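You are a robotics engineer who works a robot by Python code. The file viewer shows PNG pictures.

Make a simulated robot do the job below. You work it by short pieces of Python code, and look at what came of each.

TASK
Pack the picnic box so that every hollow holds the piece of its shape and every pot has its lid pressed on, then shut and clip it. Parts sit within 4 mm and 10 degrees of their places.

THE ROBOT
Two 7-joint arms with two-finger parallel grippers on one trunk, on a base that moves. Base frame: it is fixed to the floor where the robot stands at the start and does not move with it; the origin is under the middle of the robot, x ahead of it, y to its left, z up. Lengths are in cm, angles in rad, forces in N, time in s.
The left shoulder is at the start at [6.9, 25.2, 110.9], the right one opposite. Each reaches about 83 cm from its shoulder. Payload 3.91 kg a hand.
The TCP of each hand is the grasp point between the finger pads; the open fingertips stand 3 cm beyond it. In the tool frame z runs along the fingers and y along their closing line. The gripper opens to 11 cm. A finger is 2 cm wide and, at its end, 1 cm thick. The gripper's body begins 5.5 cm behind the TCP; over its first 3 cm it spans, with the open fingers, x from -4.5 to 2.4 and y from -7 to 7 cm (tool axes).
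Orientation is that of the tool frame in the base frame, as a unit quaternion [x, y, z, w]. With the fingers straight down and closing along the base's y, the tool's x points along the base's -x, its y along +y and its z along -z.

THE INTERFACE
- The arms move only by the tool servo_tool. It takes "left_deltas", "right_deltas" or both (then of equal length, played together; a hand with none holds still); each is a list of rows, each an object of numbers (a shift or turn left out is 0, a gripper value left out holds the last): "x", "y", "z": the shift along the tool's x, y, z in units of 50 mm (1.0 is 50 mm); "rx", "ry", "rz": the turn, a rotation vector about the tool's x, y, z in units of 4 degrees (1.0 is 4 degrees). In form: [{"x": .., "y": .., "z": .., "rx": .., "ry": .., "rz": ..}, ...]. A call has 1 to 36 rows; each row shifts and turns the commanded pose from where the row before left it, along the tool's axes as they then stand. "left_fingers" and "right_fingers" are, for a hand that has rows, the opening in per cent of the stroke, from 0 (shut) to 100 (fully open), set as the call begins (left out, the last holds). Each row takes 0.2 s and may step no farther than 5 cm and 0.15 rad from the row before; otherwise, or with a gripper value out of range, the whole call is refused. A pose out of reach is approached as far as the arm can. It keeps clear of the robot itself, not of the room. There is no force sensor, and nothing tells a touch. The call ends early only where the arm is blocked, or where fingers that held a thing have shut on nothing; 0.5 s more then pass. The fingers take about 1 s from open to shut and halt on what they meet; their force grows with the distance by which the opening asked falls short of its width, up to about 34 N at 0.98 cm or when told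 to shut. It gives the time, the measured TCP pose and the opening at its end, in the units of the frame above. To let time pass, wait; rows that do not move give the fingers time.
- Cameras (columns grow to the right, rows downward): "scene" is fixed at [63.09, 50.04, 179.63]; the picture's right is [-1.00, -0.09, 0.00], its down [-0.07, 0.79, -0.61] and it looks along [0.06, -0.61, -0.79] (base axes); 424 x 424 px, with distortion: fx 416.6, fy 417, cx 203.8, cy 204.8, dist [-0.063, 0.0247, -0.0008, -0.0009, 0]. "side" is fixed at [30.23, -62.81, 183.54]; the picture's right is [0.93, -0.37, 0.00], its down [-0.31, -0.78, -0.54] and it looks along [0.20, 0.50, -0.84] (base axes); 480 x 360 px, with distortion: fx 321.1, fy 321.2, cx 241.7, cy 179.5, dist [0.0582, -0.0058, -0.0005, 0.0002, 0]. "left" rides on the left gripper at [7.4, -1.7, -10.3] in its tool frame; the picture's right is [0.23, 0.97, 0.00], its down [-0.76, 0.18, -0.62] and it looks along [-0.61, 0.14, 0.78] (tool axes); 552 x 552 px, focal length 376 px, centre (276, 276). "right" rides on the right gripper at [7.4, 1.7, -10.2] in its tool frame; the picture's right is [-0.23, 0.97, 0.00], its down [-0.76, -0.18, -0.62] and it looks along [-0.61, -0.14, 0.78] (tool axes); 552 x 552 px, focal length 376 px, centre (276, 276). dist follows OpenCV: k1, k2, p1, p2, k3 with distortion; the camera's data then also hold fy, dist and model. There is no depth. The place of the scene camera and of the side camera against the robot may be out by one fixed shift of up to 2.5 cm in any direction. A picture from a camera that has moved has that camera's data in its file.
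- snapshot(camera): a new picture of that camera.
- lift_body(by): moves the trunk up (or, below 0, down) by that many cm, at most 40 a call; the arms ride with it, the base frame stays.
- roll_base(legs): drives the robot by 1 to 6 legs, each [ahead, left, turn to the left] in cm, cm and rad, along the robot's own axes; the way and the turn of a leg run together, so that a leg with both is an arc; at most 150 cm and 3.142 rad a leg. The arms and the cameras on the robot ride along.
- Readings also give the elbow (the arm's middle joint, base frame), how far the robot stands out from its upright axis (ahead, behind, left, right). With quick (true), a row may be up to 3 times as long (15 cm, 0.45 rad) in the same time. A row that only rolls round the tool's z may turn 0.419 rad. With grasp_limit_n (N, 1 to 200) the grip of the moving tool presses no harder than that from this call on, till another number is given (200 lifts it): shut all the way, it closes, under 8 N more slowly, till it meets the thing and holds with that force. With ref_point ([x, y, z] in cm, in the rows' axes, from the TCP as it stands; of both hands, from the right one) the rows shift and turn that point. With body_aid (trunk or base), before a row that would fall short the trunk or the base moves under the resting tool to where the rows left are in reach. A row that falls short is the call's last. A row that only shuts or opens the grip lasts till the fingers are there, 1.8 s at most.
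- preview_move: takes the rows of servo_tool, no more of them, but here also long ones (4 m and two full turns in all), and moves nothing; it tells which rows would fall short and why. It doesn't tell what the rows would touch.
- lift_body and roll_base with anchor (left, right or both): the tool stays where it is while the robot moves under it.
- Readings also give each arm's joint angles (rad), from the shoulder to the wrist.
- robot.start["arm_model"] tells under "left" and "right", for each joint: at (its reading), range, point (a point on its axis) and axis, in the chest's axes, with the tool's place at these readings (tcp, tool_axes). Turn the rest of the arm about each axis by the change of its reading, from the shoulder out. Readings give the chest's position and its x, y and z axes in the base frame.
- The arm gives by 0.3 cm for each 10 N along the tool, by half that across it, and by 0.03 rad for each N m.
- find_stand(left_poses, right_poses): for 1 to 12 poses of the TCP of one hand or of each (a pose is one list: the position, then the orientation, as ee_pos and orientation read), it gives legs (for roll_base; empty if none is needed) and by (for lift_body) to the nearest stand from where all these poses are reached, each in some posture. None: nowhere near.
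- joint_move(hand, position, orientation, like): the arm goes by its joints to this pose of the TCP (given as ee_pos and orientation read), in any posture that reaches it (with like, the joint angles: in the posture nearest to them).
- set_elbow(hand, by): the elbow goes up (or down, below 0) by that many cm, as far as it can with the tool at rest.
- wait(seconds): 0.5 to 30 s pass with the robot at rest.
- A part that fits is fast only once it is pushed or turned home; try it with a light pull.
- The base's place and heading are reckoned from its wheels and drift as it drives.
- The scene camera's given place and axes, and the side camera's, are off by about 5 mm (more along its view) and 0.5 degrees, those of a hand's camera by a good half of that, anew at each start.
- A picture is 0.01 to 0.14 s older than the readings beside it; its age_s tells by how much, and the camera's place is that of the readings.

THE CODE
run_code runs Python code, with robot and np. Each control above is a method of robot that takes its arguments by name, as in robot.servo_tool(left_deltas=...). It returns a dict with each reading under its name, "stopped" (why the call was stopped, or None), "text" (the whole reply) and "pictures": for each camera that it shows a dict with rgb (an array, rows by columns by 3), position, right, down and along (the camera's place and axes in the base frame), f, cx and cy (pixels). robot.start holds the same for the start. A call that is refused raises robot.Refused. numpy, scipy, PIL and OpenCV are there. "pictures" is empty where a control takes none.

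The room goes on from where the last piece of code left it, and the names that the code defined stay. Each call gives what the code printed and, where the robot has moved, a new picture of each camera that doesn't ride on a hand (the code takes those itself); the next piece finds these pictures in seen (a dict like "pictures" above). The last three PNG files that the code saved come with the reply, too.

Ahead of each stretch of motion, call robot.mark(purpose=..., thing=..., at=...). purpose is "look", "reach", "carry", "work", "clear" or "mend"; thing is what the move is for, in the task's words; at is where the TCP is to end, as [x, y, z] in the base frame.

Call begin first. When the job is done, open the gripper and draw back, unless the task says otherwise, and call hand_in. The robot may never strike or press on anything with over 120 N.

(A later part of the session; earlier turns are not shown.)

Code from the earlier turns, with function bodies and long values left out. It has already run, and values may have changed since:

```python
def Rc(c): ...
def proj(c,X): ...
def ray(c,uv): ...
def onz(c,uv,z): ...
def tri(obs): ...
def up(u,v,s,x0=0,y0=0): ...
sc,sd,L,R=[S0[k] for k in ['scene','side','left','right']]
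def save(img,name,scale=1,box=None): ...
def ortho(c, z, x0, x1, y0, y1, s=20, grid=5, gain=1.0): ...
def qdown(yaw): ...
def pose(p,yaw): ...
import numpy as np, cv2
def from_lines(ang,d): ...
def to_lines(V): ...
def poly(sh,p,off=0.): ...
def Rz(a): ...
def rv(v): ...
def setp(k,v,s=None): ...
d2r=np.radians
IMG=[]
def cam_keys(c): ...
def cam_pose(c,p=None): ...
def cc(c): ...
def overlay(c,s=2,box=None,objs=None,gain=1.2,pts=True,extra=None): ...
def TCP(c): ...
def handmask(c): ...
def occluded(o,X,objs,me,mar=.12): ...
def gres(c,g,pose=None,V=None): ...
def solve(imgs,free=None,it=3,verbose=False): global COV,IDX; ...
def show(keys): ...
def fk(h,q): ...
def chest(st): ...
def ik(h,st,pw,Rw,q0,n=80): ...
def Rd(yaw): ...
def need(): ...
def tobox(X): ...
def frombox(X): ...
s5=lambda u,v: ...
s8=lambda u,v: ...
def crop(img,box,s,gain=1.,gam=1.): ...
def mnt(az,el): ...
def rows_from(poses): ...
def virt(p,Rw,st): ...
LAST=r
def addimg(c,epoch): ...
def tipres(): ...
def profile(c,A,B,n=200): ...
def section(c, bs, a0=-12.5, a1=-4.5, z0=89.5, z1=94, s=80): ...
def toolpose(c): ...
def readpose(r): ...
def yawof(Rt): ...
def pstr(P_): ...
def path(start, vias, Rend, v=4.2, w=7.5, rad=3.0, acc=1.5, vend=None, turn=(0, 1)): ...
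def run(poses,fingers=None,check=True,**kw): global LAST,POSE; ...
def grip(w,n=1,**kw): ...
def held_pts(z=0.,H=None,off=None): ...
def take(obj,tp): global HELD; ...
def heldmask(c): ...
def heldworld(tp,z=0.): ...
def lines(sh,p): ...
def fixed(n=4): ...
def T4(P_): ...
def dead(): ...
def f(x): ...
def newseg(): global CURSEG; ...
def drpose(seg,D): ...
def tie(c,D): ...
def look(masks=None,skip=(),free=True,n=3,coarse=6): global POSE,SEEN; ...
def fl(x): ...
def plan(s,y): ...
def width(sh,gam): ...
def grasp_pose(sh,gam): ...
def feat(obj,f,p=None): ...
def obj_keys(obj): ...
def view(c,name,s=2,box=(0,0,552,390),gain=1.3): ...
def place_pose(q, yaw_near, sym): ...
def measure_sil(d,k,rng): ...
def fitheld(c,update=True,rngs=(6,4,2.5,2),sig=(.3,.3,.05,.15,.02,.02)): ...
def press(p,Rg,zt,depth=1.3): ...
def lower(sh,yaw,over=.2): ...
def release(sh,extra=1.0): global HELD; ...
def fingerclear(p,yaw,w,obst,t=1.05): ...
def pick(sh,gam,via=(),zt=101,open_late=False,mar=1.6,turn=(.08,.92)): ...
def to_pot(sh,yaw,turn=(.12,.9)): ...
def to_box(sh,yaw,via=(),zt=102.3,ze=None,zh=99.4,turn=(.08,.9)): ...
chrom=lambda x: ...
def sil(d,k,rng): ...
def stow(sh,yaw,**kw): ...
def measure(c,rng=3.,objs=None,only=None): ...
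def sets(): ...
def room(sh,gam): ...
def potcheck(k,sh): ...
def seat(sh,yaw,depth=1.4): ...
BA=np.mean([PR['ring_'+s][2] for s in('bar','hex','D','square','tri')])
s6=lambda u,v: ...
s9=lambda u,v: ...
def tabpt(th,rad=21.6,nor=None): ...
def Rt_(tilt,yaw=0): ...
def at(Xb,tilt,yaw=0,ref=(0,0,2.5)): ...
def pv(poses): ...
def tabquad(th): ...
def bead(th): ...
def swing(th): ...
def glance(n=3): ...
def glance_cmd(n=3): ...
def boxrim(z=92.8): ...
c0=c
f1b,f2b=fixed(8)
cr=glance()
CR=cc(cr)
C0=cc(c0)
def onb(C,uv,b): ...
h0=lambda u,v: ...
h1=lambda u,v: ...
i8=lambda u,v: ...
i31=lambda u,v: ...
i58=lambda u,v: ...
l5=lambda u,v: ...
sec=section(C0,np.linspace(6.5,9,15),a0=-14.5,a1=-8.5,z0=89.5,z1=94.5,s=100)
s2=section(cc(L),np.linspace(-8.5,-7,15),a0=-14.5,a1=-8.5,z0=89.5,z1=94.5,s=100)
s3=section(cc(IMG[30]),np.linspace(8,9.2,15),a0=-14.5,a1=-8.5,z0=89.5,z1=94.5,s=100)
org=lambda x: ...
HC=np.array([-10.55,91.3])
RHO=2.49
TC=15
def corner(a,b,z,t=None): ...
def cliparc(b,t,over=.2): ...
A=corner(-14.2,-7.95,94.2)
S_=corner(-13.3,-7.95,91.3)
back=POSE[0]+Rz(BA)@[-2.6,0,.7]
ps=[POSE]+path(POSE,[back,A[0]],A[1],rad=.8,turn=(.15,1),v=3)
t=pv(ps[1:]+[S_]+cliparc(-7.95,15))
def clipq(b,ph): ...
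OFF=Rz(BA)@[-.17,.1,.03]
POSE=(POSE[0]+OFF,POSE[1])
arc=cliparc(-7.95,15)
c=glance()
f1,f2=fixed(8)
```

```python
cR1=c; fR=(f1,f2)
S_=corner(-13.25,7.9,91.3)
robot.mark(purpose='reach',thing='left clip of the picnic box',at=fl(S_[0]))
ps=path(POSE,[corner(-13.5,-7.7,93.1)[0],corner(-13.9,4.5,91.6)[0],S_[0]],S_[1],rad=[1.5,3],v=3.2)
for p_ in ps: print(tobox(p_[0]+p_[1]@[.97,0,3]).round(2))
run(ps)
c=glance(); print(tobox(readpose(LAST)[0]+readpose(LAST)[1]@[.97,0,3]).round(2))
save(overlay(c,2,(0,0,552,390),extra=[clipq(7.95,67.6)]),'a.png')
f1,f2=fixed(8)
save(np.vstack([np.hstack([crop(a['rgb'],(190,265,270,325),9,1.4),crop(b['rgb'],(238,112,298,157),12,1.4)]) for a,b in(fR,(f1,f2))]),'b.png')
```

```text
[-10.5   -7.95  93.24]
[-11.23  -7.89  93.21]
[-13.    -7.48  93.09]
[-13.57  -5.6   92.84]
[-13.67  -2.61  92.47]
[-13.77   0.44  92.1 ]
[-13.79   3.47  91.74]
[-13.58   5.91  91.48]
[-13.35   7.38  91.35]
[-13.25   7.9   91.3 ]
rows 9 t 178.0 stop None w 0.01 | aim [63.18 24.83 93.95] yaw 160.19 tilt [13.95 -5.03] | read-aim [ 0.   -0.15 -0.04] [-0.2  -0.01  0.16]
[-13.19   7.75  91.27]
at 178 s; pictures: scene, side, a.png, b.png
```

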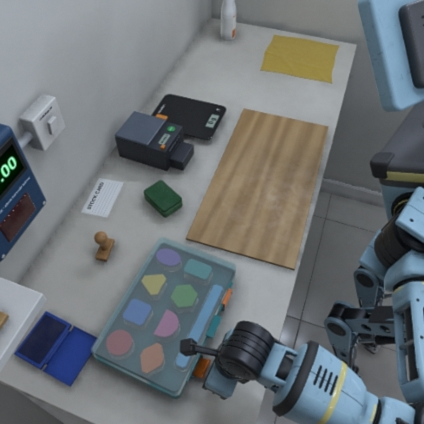

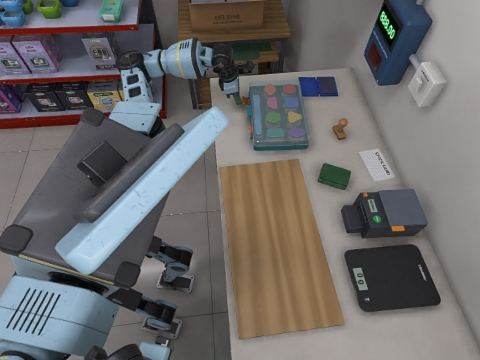

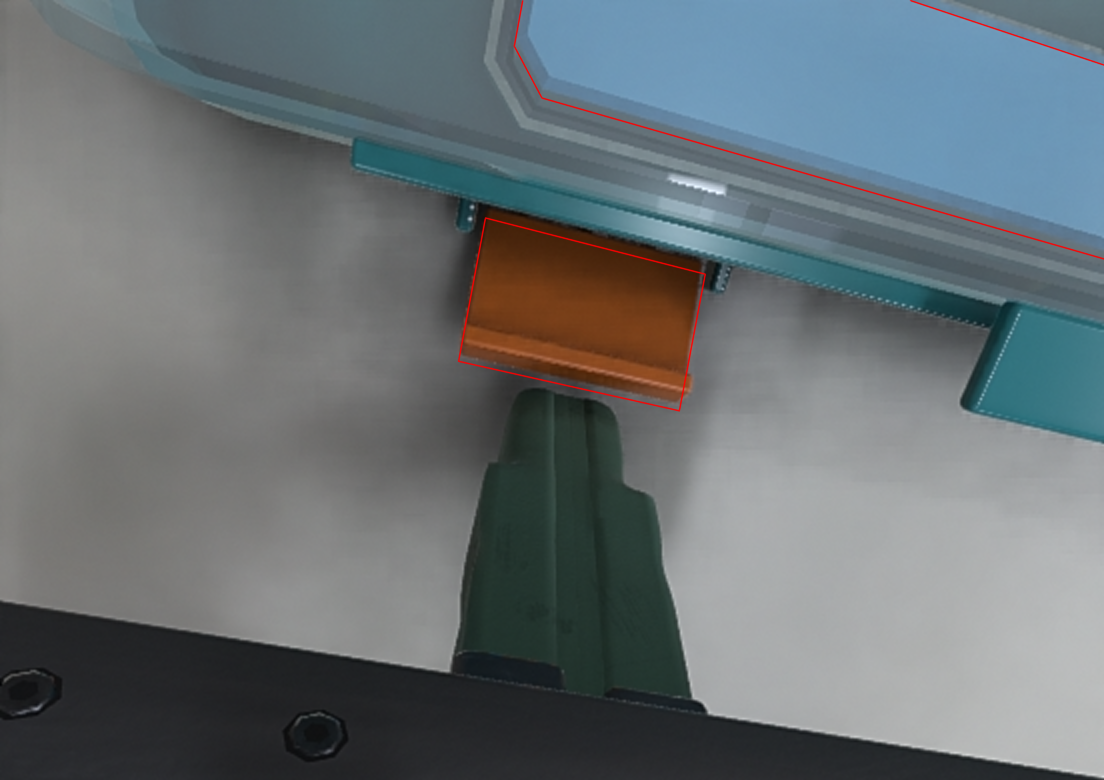

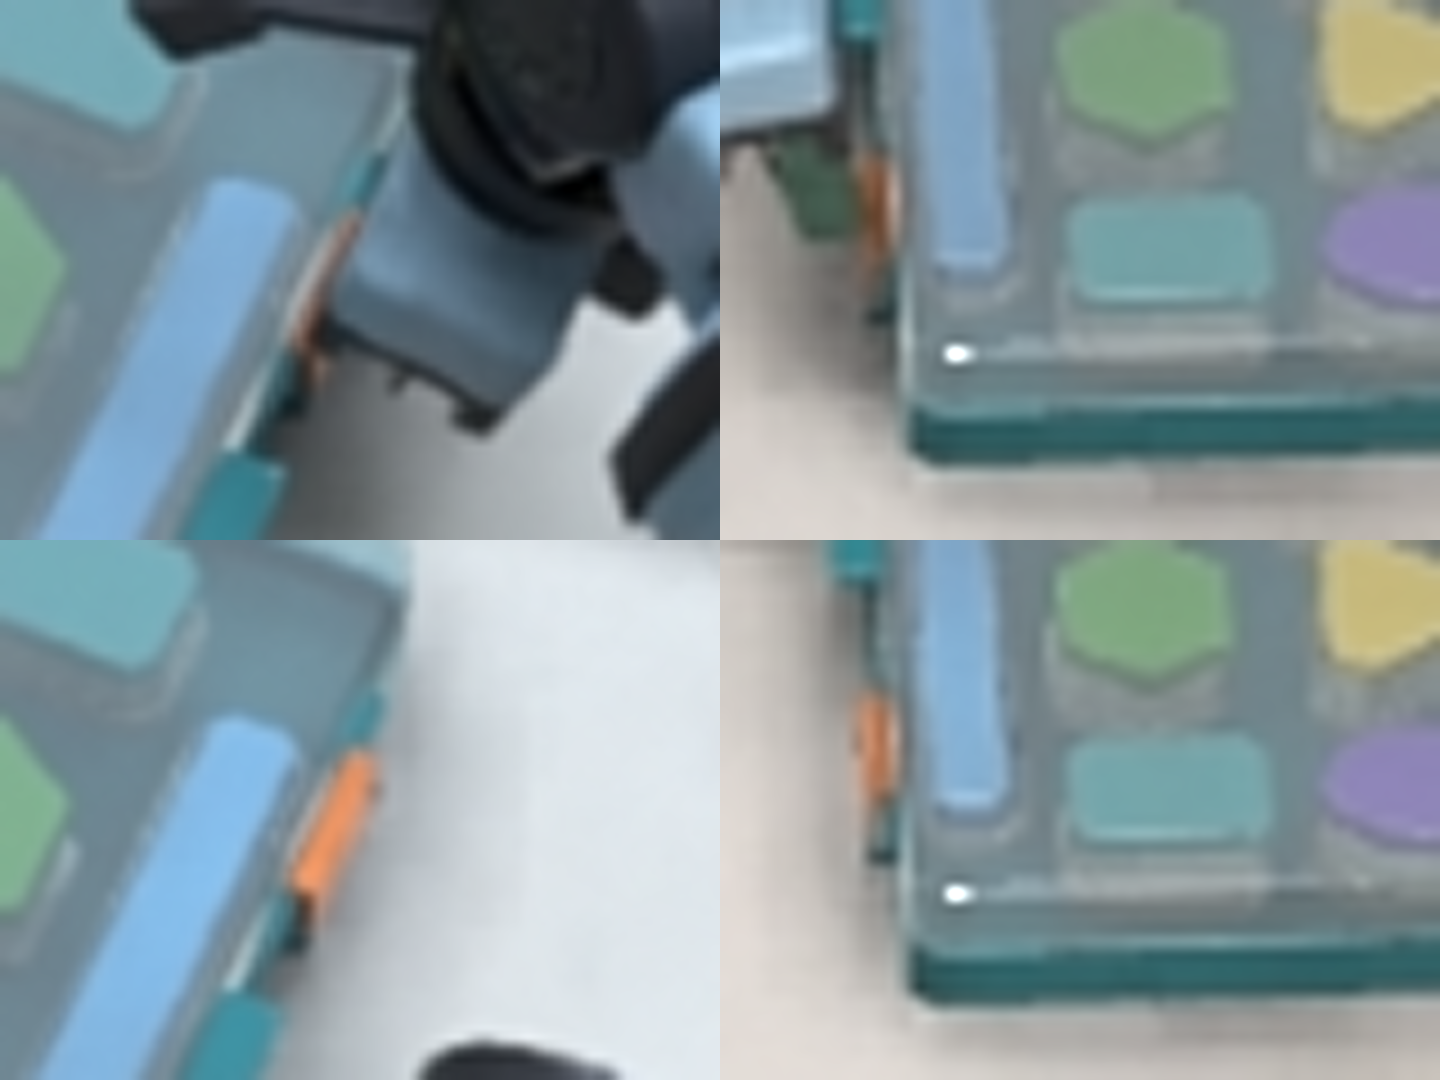

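```python
cpreL=c
sh_=Rz(BA)@[.08,0,0]
arc=[(p_+sh_,R_) for p_,R_ in cliparc(7.95,15)]
robot.mark(purpose='work',thing='left clip of the picnic box',at=fl(arc[-1][0]))
run([POSE]+arc)
c=glance(); cL1=c; print(tobox(readpose(LAST)[0]+readpose(LAST)[1]@[.97,0,3]).round(2))
save(overlay(c,2,(0,0,552,390),objs=[]),'a.png')
g1,g2=fixed(8)
save(np.vstack([np.hstack([crop(a['rgb'],(140,345,220,405),9,1.4),crop(b['rgb'],(238,80,298,125),12,1.4)]) for a,b in((f1,f2),(g1,g2))]),'b.png')
save(np.vstack([crop(k['rgb'],(180,145,400,235),6,1.5) for k in(cR1,cL1)]),'c.png')
```

```text
rows 8 t 179.9 stop None w 0.01 | aim [65.86 23.92 95.89] yaw 160.19 tilt [13.95 -5.03] | read-aim [-0.33  0.16 -0.09] [-0.03  0.44  0.3 ]
[-10.8    7.99  93.14]
at 180 s; pictures: scene, side, a.png, b.png, c.png
```

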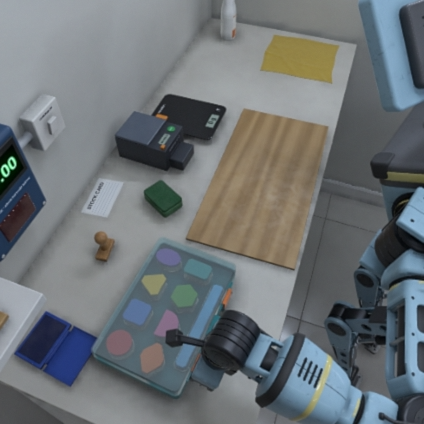

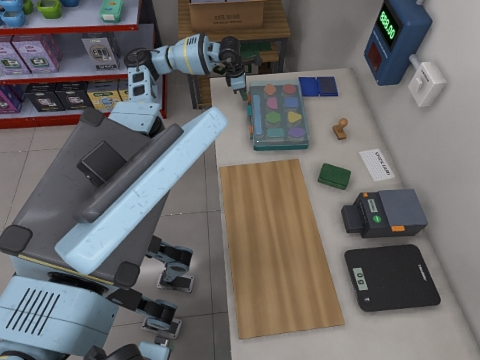

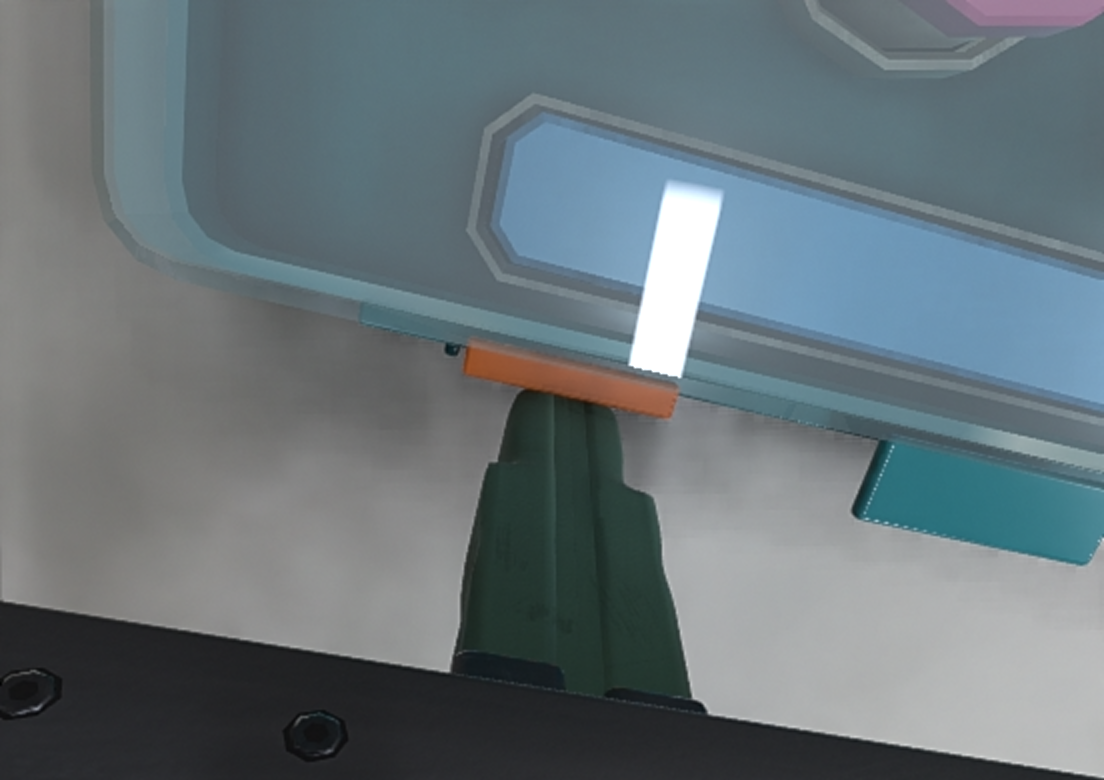

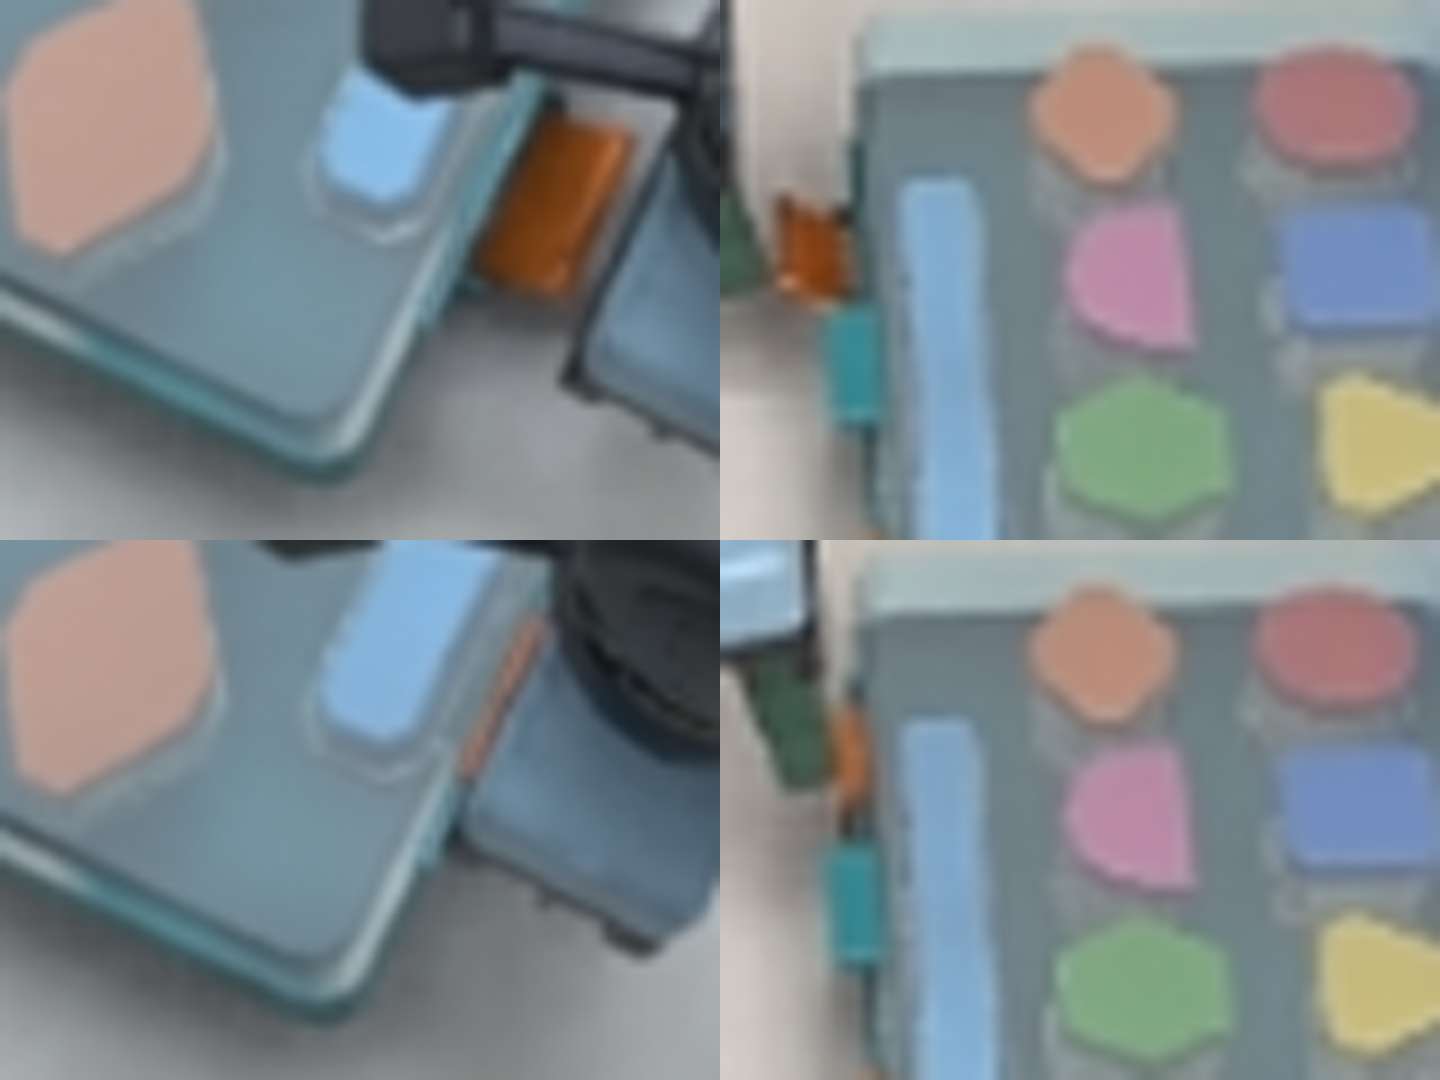

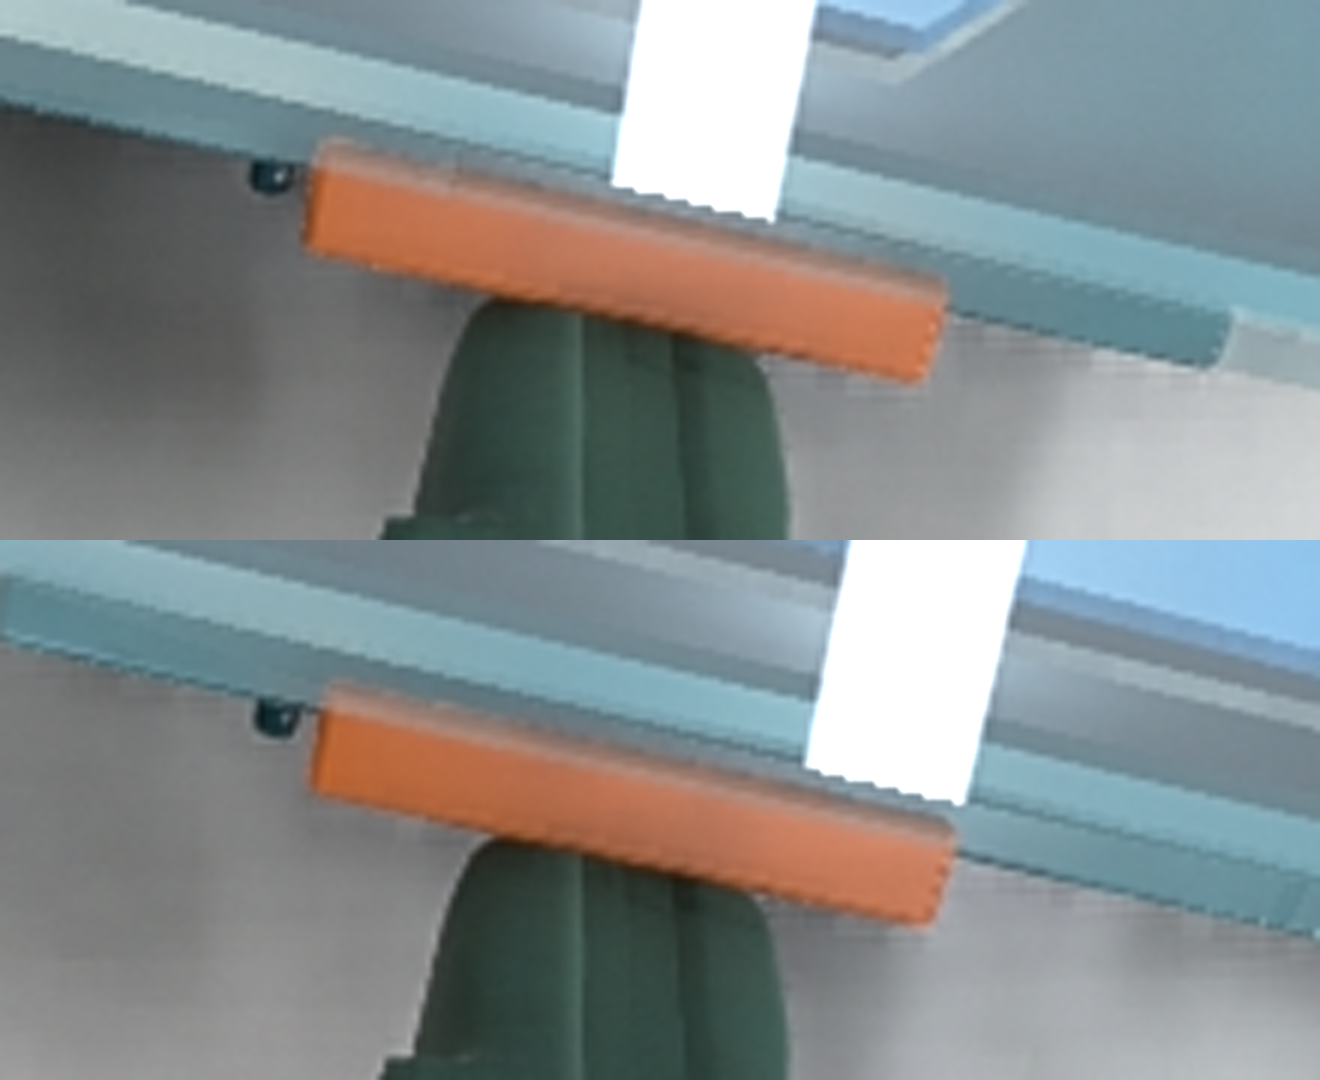

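```python
E=corner(-19,5.5,107,18)
robot.mark(purpose='clear',thing='picnic box',at=fl(E[0]))
print(pv([corner(-13.6,7.9,94.2),E]))
run(path(POSE,[corner(-13.6,7.9,94.2)[0]],POSE[1],vend=1.5))
cA=glance(); CA=cc(cA)
save(crop(cA['rgb'],(150,50,420,170),5,1.5),'c.png')
run(path(POSE,[E[0]],E[1]),fingers=11)
cE=glance(); save(overlay(cE,2,(0,0,552,390),objs=[]),'a.png')
g1,g2=fixed(8)
save(np.hstack([overlay(g1,5,(85,230,250,405)),overlay(g2,7,(230,55,330,180))]),'b.png')
```

```text
every row is in reach
rows 3 t 180.8 stop None w 0.01 | aim [62.85 24.95 96.85] yaw 160.19 tilt [13.95 -5.03] | read-aim [-0.13 -0.15  0.1 ] [-0.2  -0.01  0.16]
rows 7 t 182.7 stop None w 10.98 | aim [ 56.83  24.57 109.55] yaw 160.19 tilt [16.66 -6.  ] | read-aim [-0.05 -0.2   0.17] [-0.3  -0.05  0.29]
at 183 s; pictures: scene, side, c.png, a.png, b.png
```

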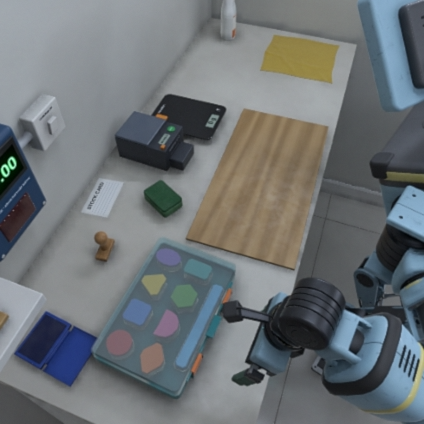

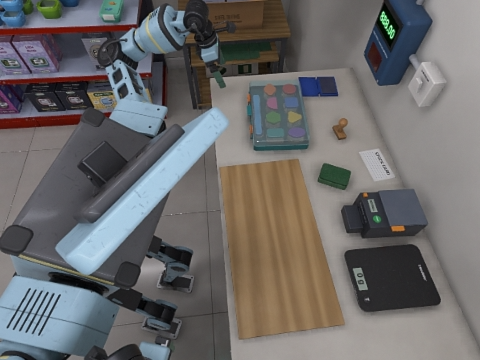

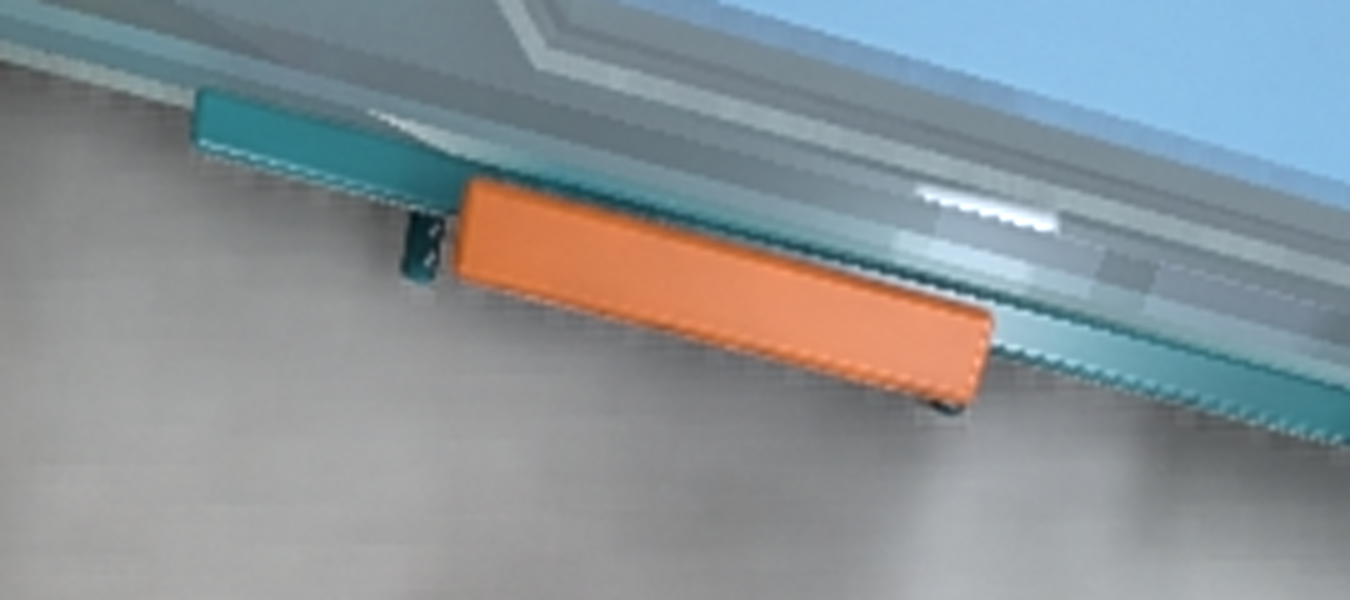

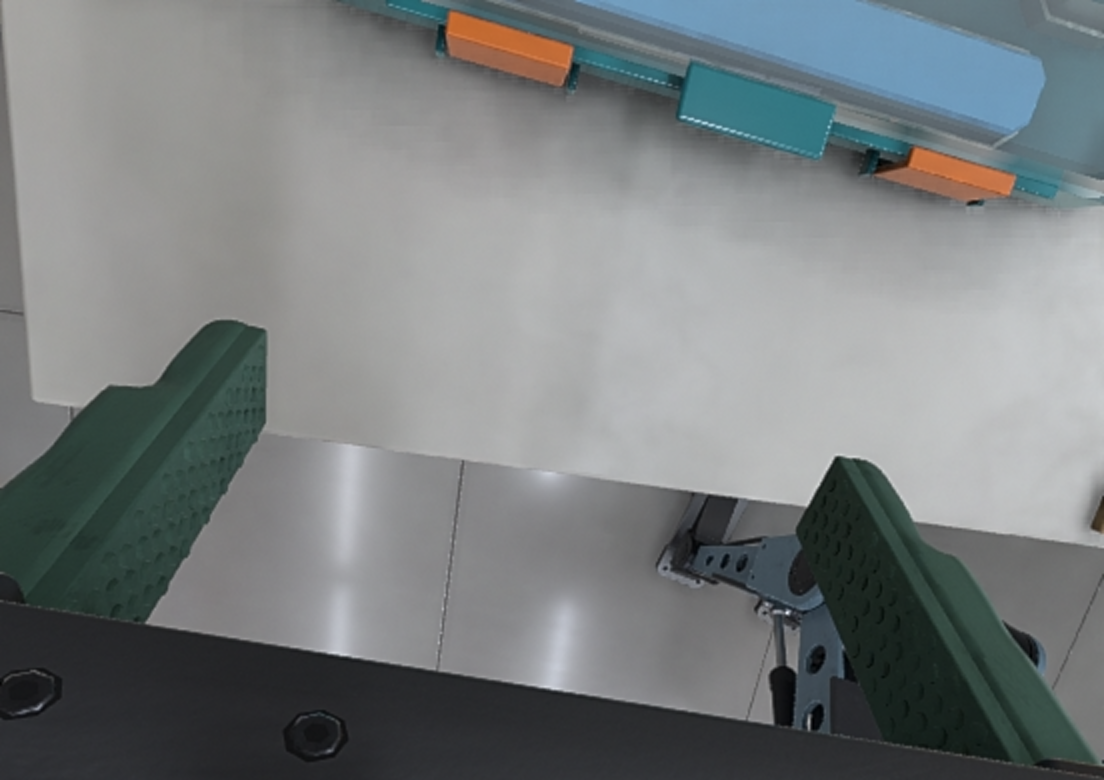

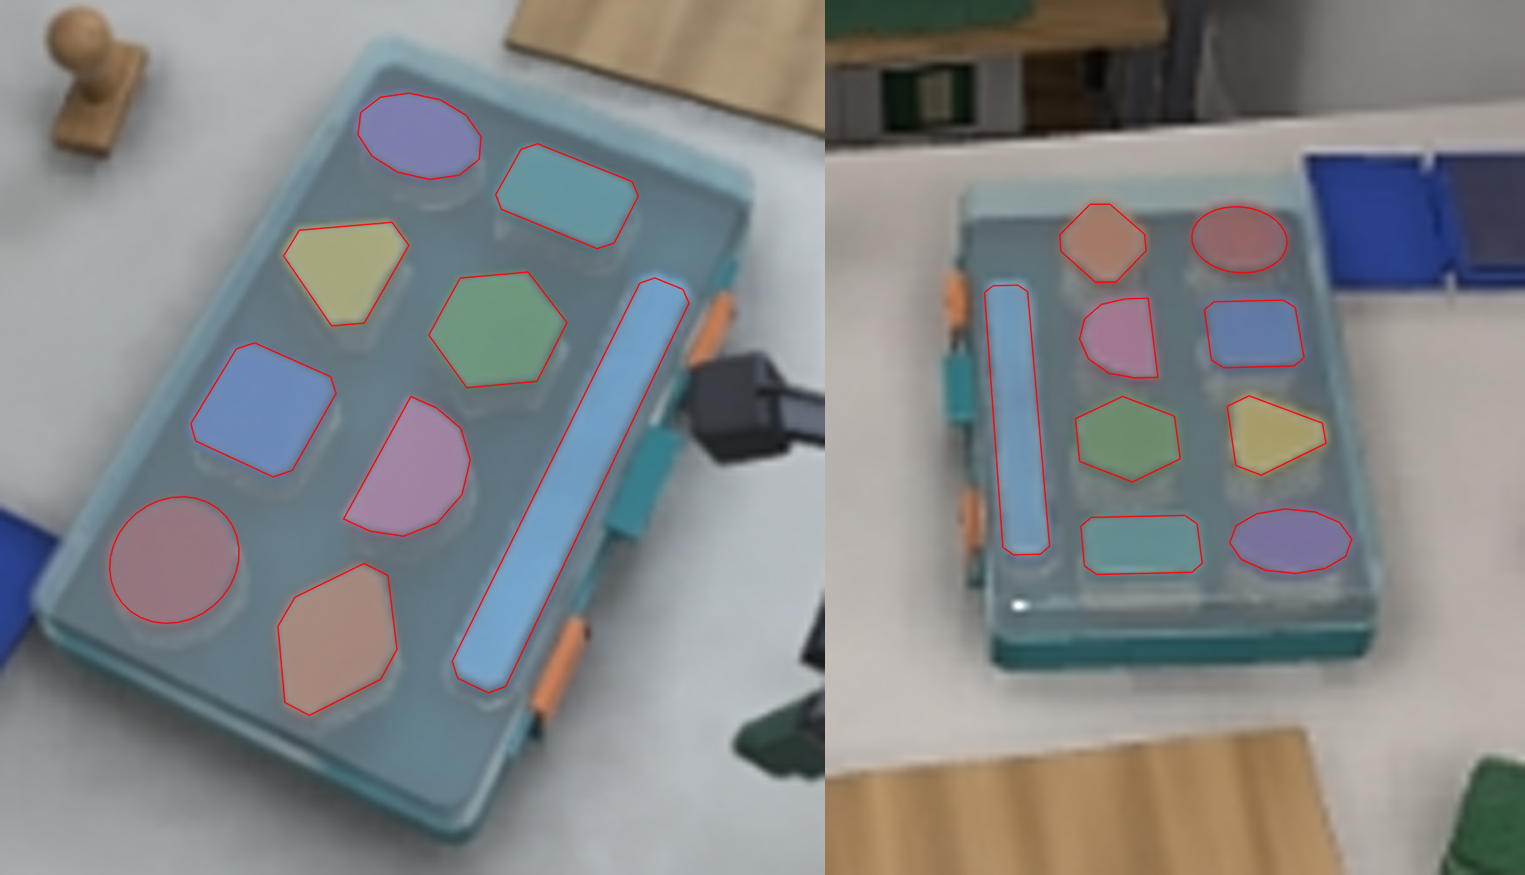

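```python
CE=cc(cE)
def pz(u,v,z): return tobox(onz(CE,up(u,v,2),z)).round(2)
print(tobox(CE['position']).round(1))
print('left top',pz(447,33,93.75),pz(570,66,93.75),'bottom',pz(448,55,91.25),pz(563,86,91.25))
print('right top',pz(907,168,93.75),pz(1008,196,93.75),'bottom',pz(877,177,91.25),pz(970,202,91.25))
save(np.hstack([crop(cE['rgb'],(205,0,305,60),7,1.4),crop(cE['rgb'],(420,58,520,118),7,1.4)]),'a.png')
d=np.abs(g1['rgb']-sc['rgb']).max(2); d2=np.abs(g2['rgb']-sd['rgb']).max(2)
save(np.hstack([np.clip(d*4,0,255)[:360],np.clip(d2*4,0,255)]),'b.png',1.5)
```

```text
[-16.9   7.3 121.5]
left top [-10.54  10.    93.75] [-10.45   6.07  93.75] bottom [-10.59  10.09  91.25] [-10.52   6.05  91.25]
right top [-10.51  -5.9   93.75] [-10.46  -9.82  93.75] bottom [-10.5   -6.08  91.25] [-10.43  -9.98  91.25]
at 183 s; pictures: a.png, b.png
```

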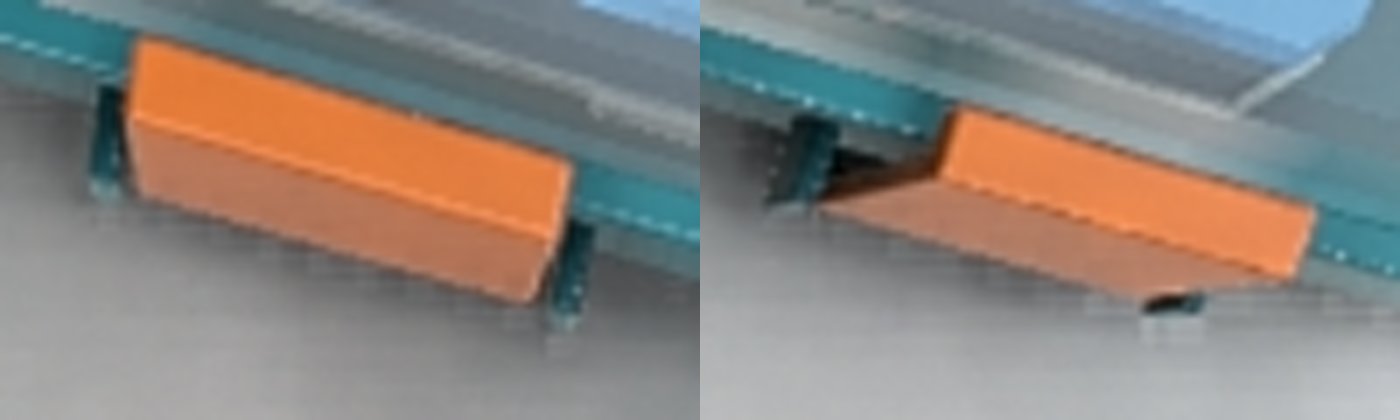

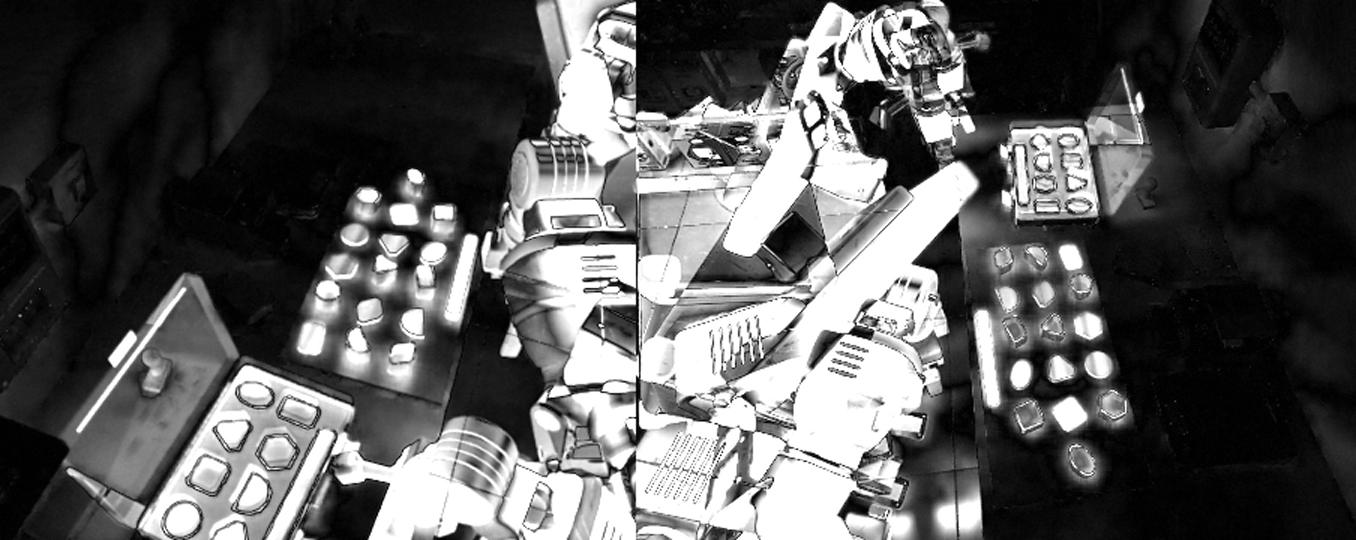

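Request:
hand_in()

```text
Handed in.
```

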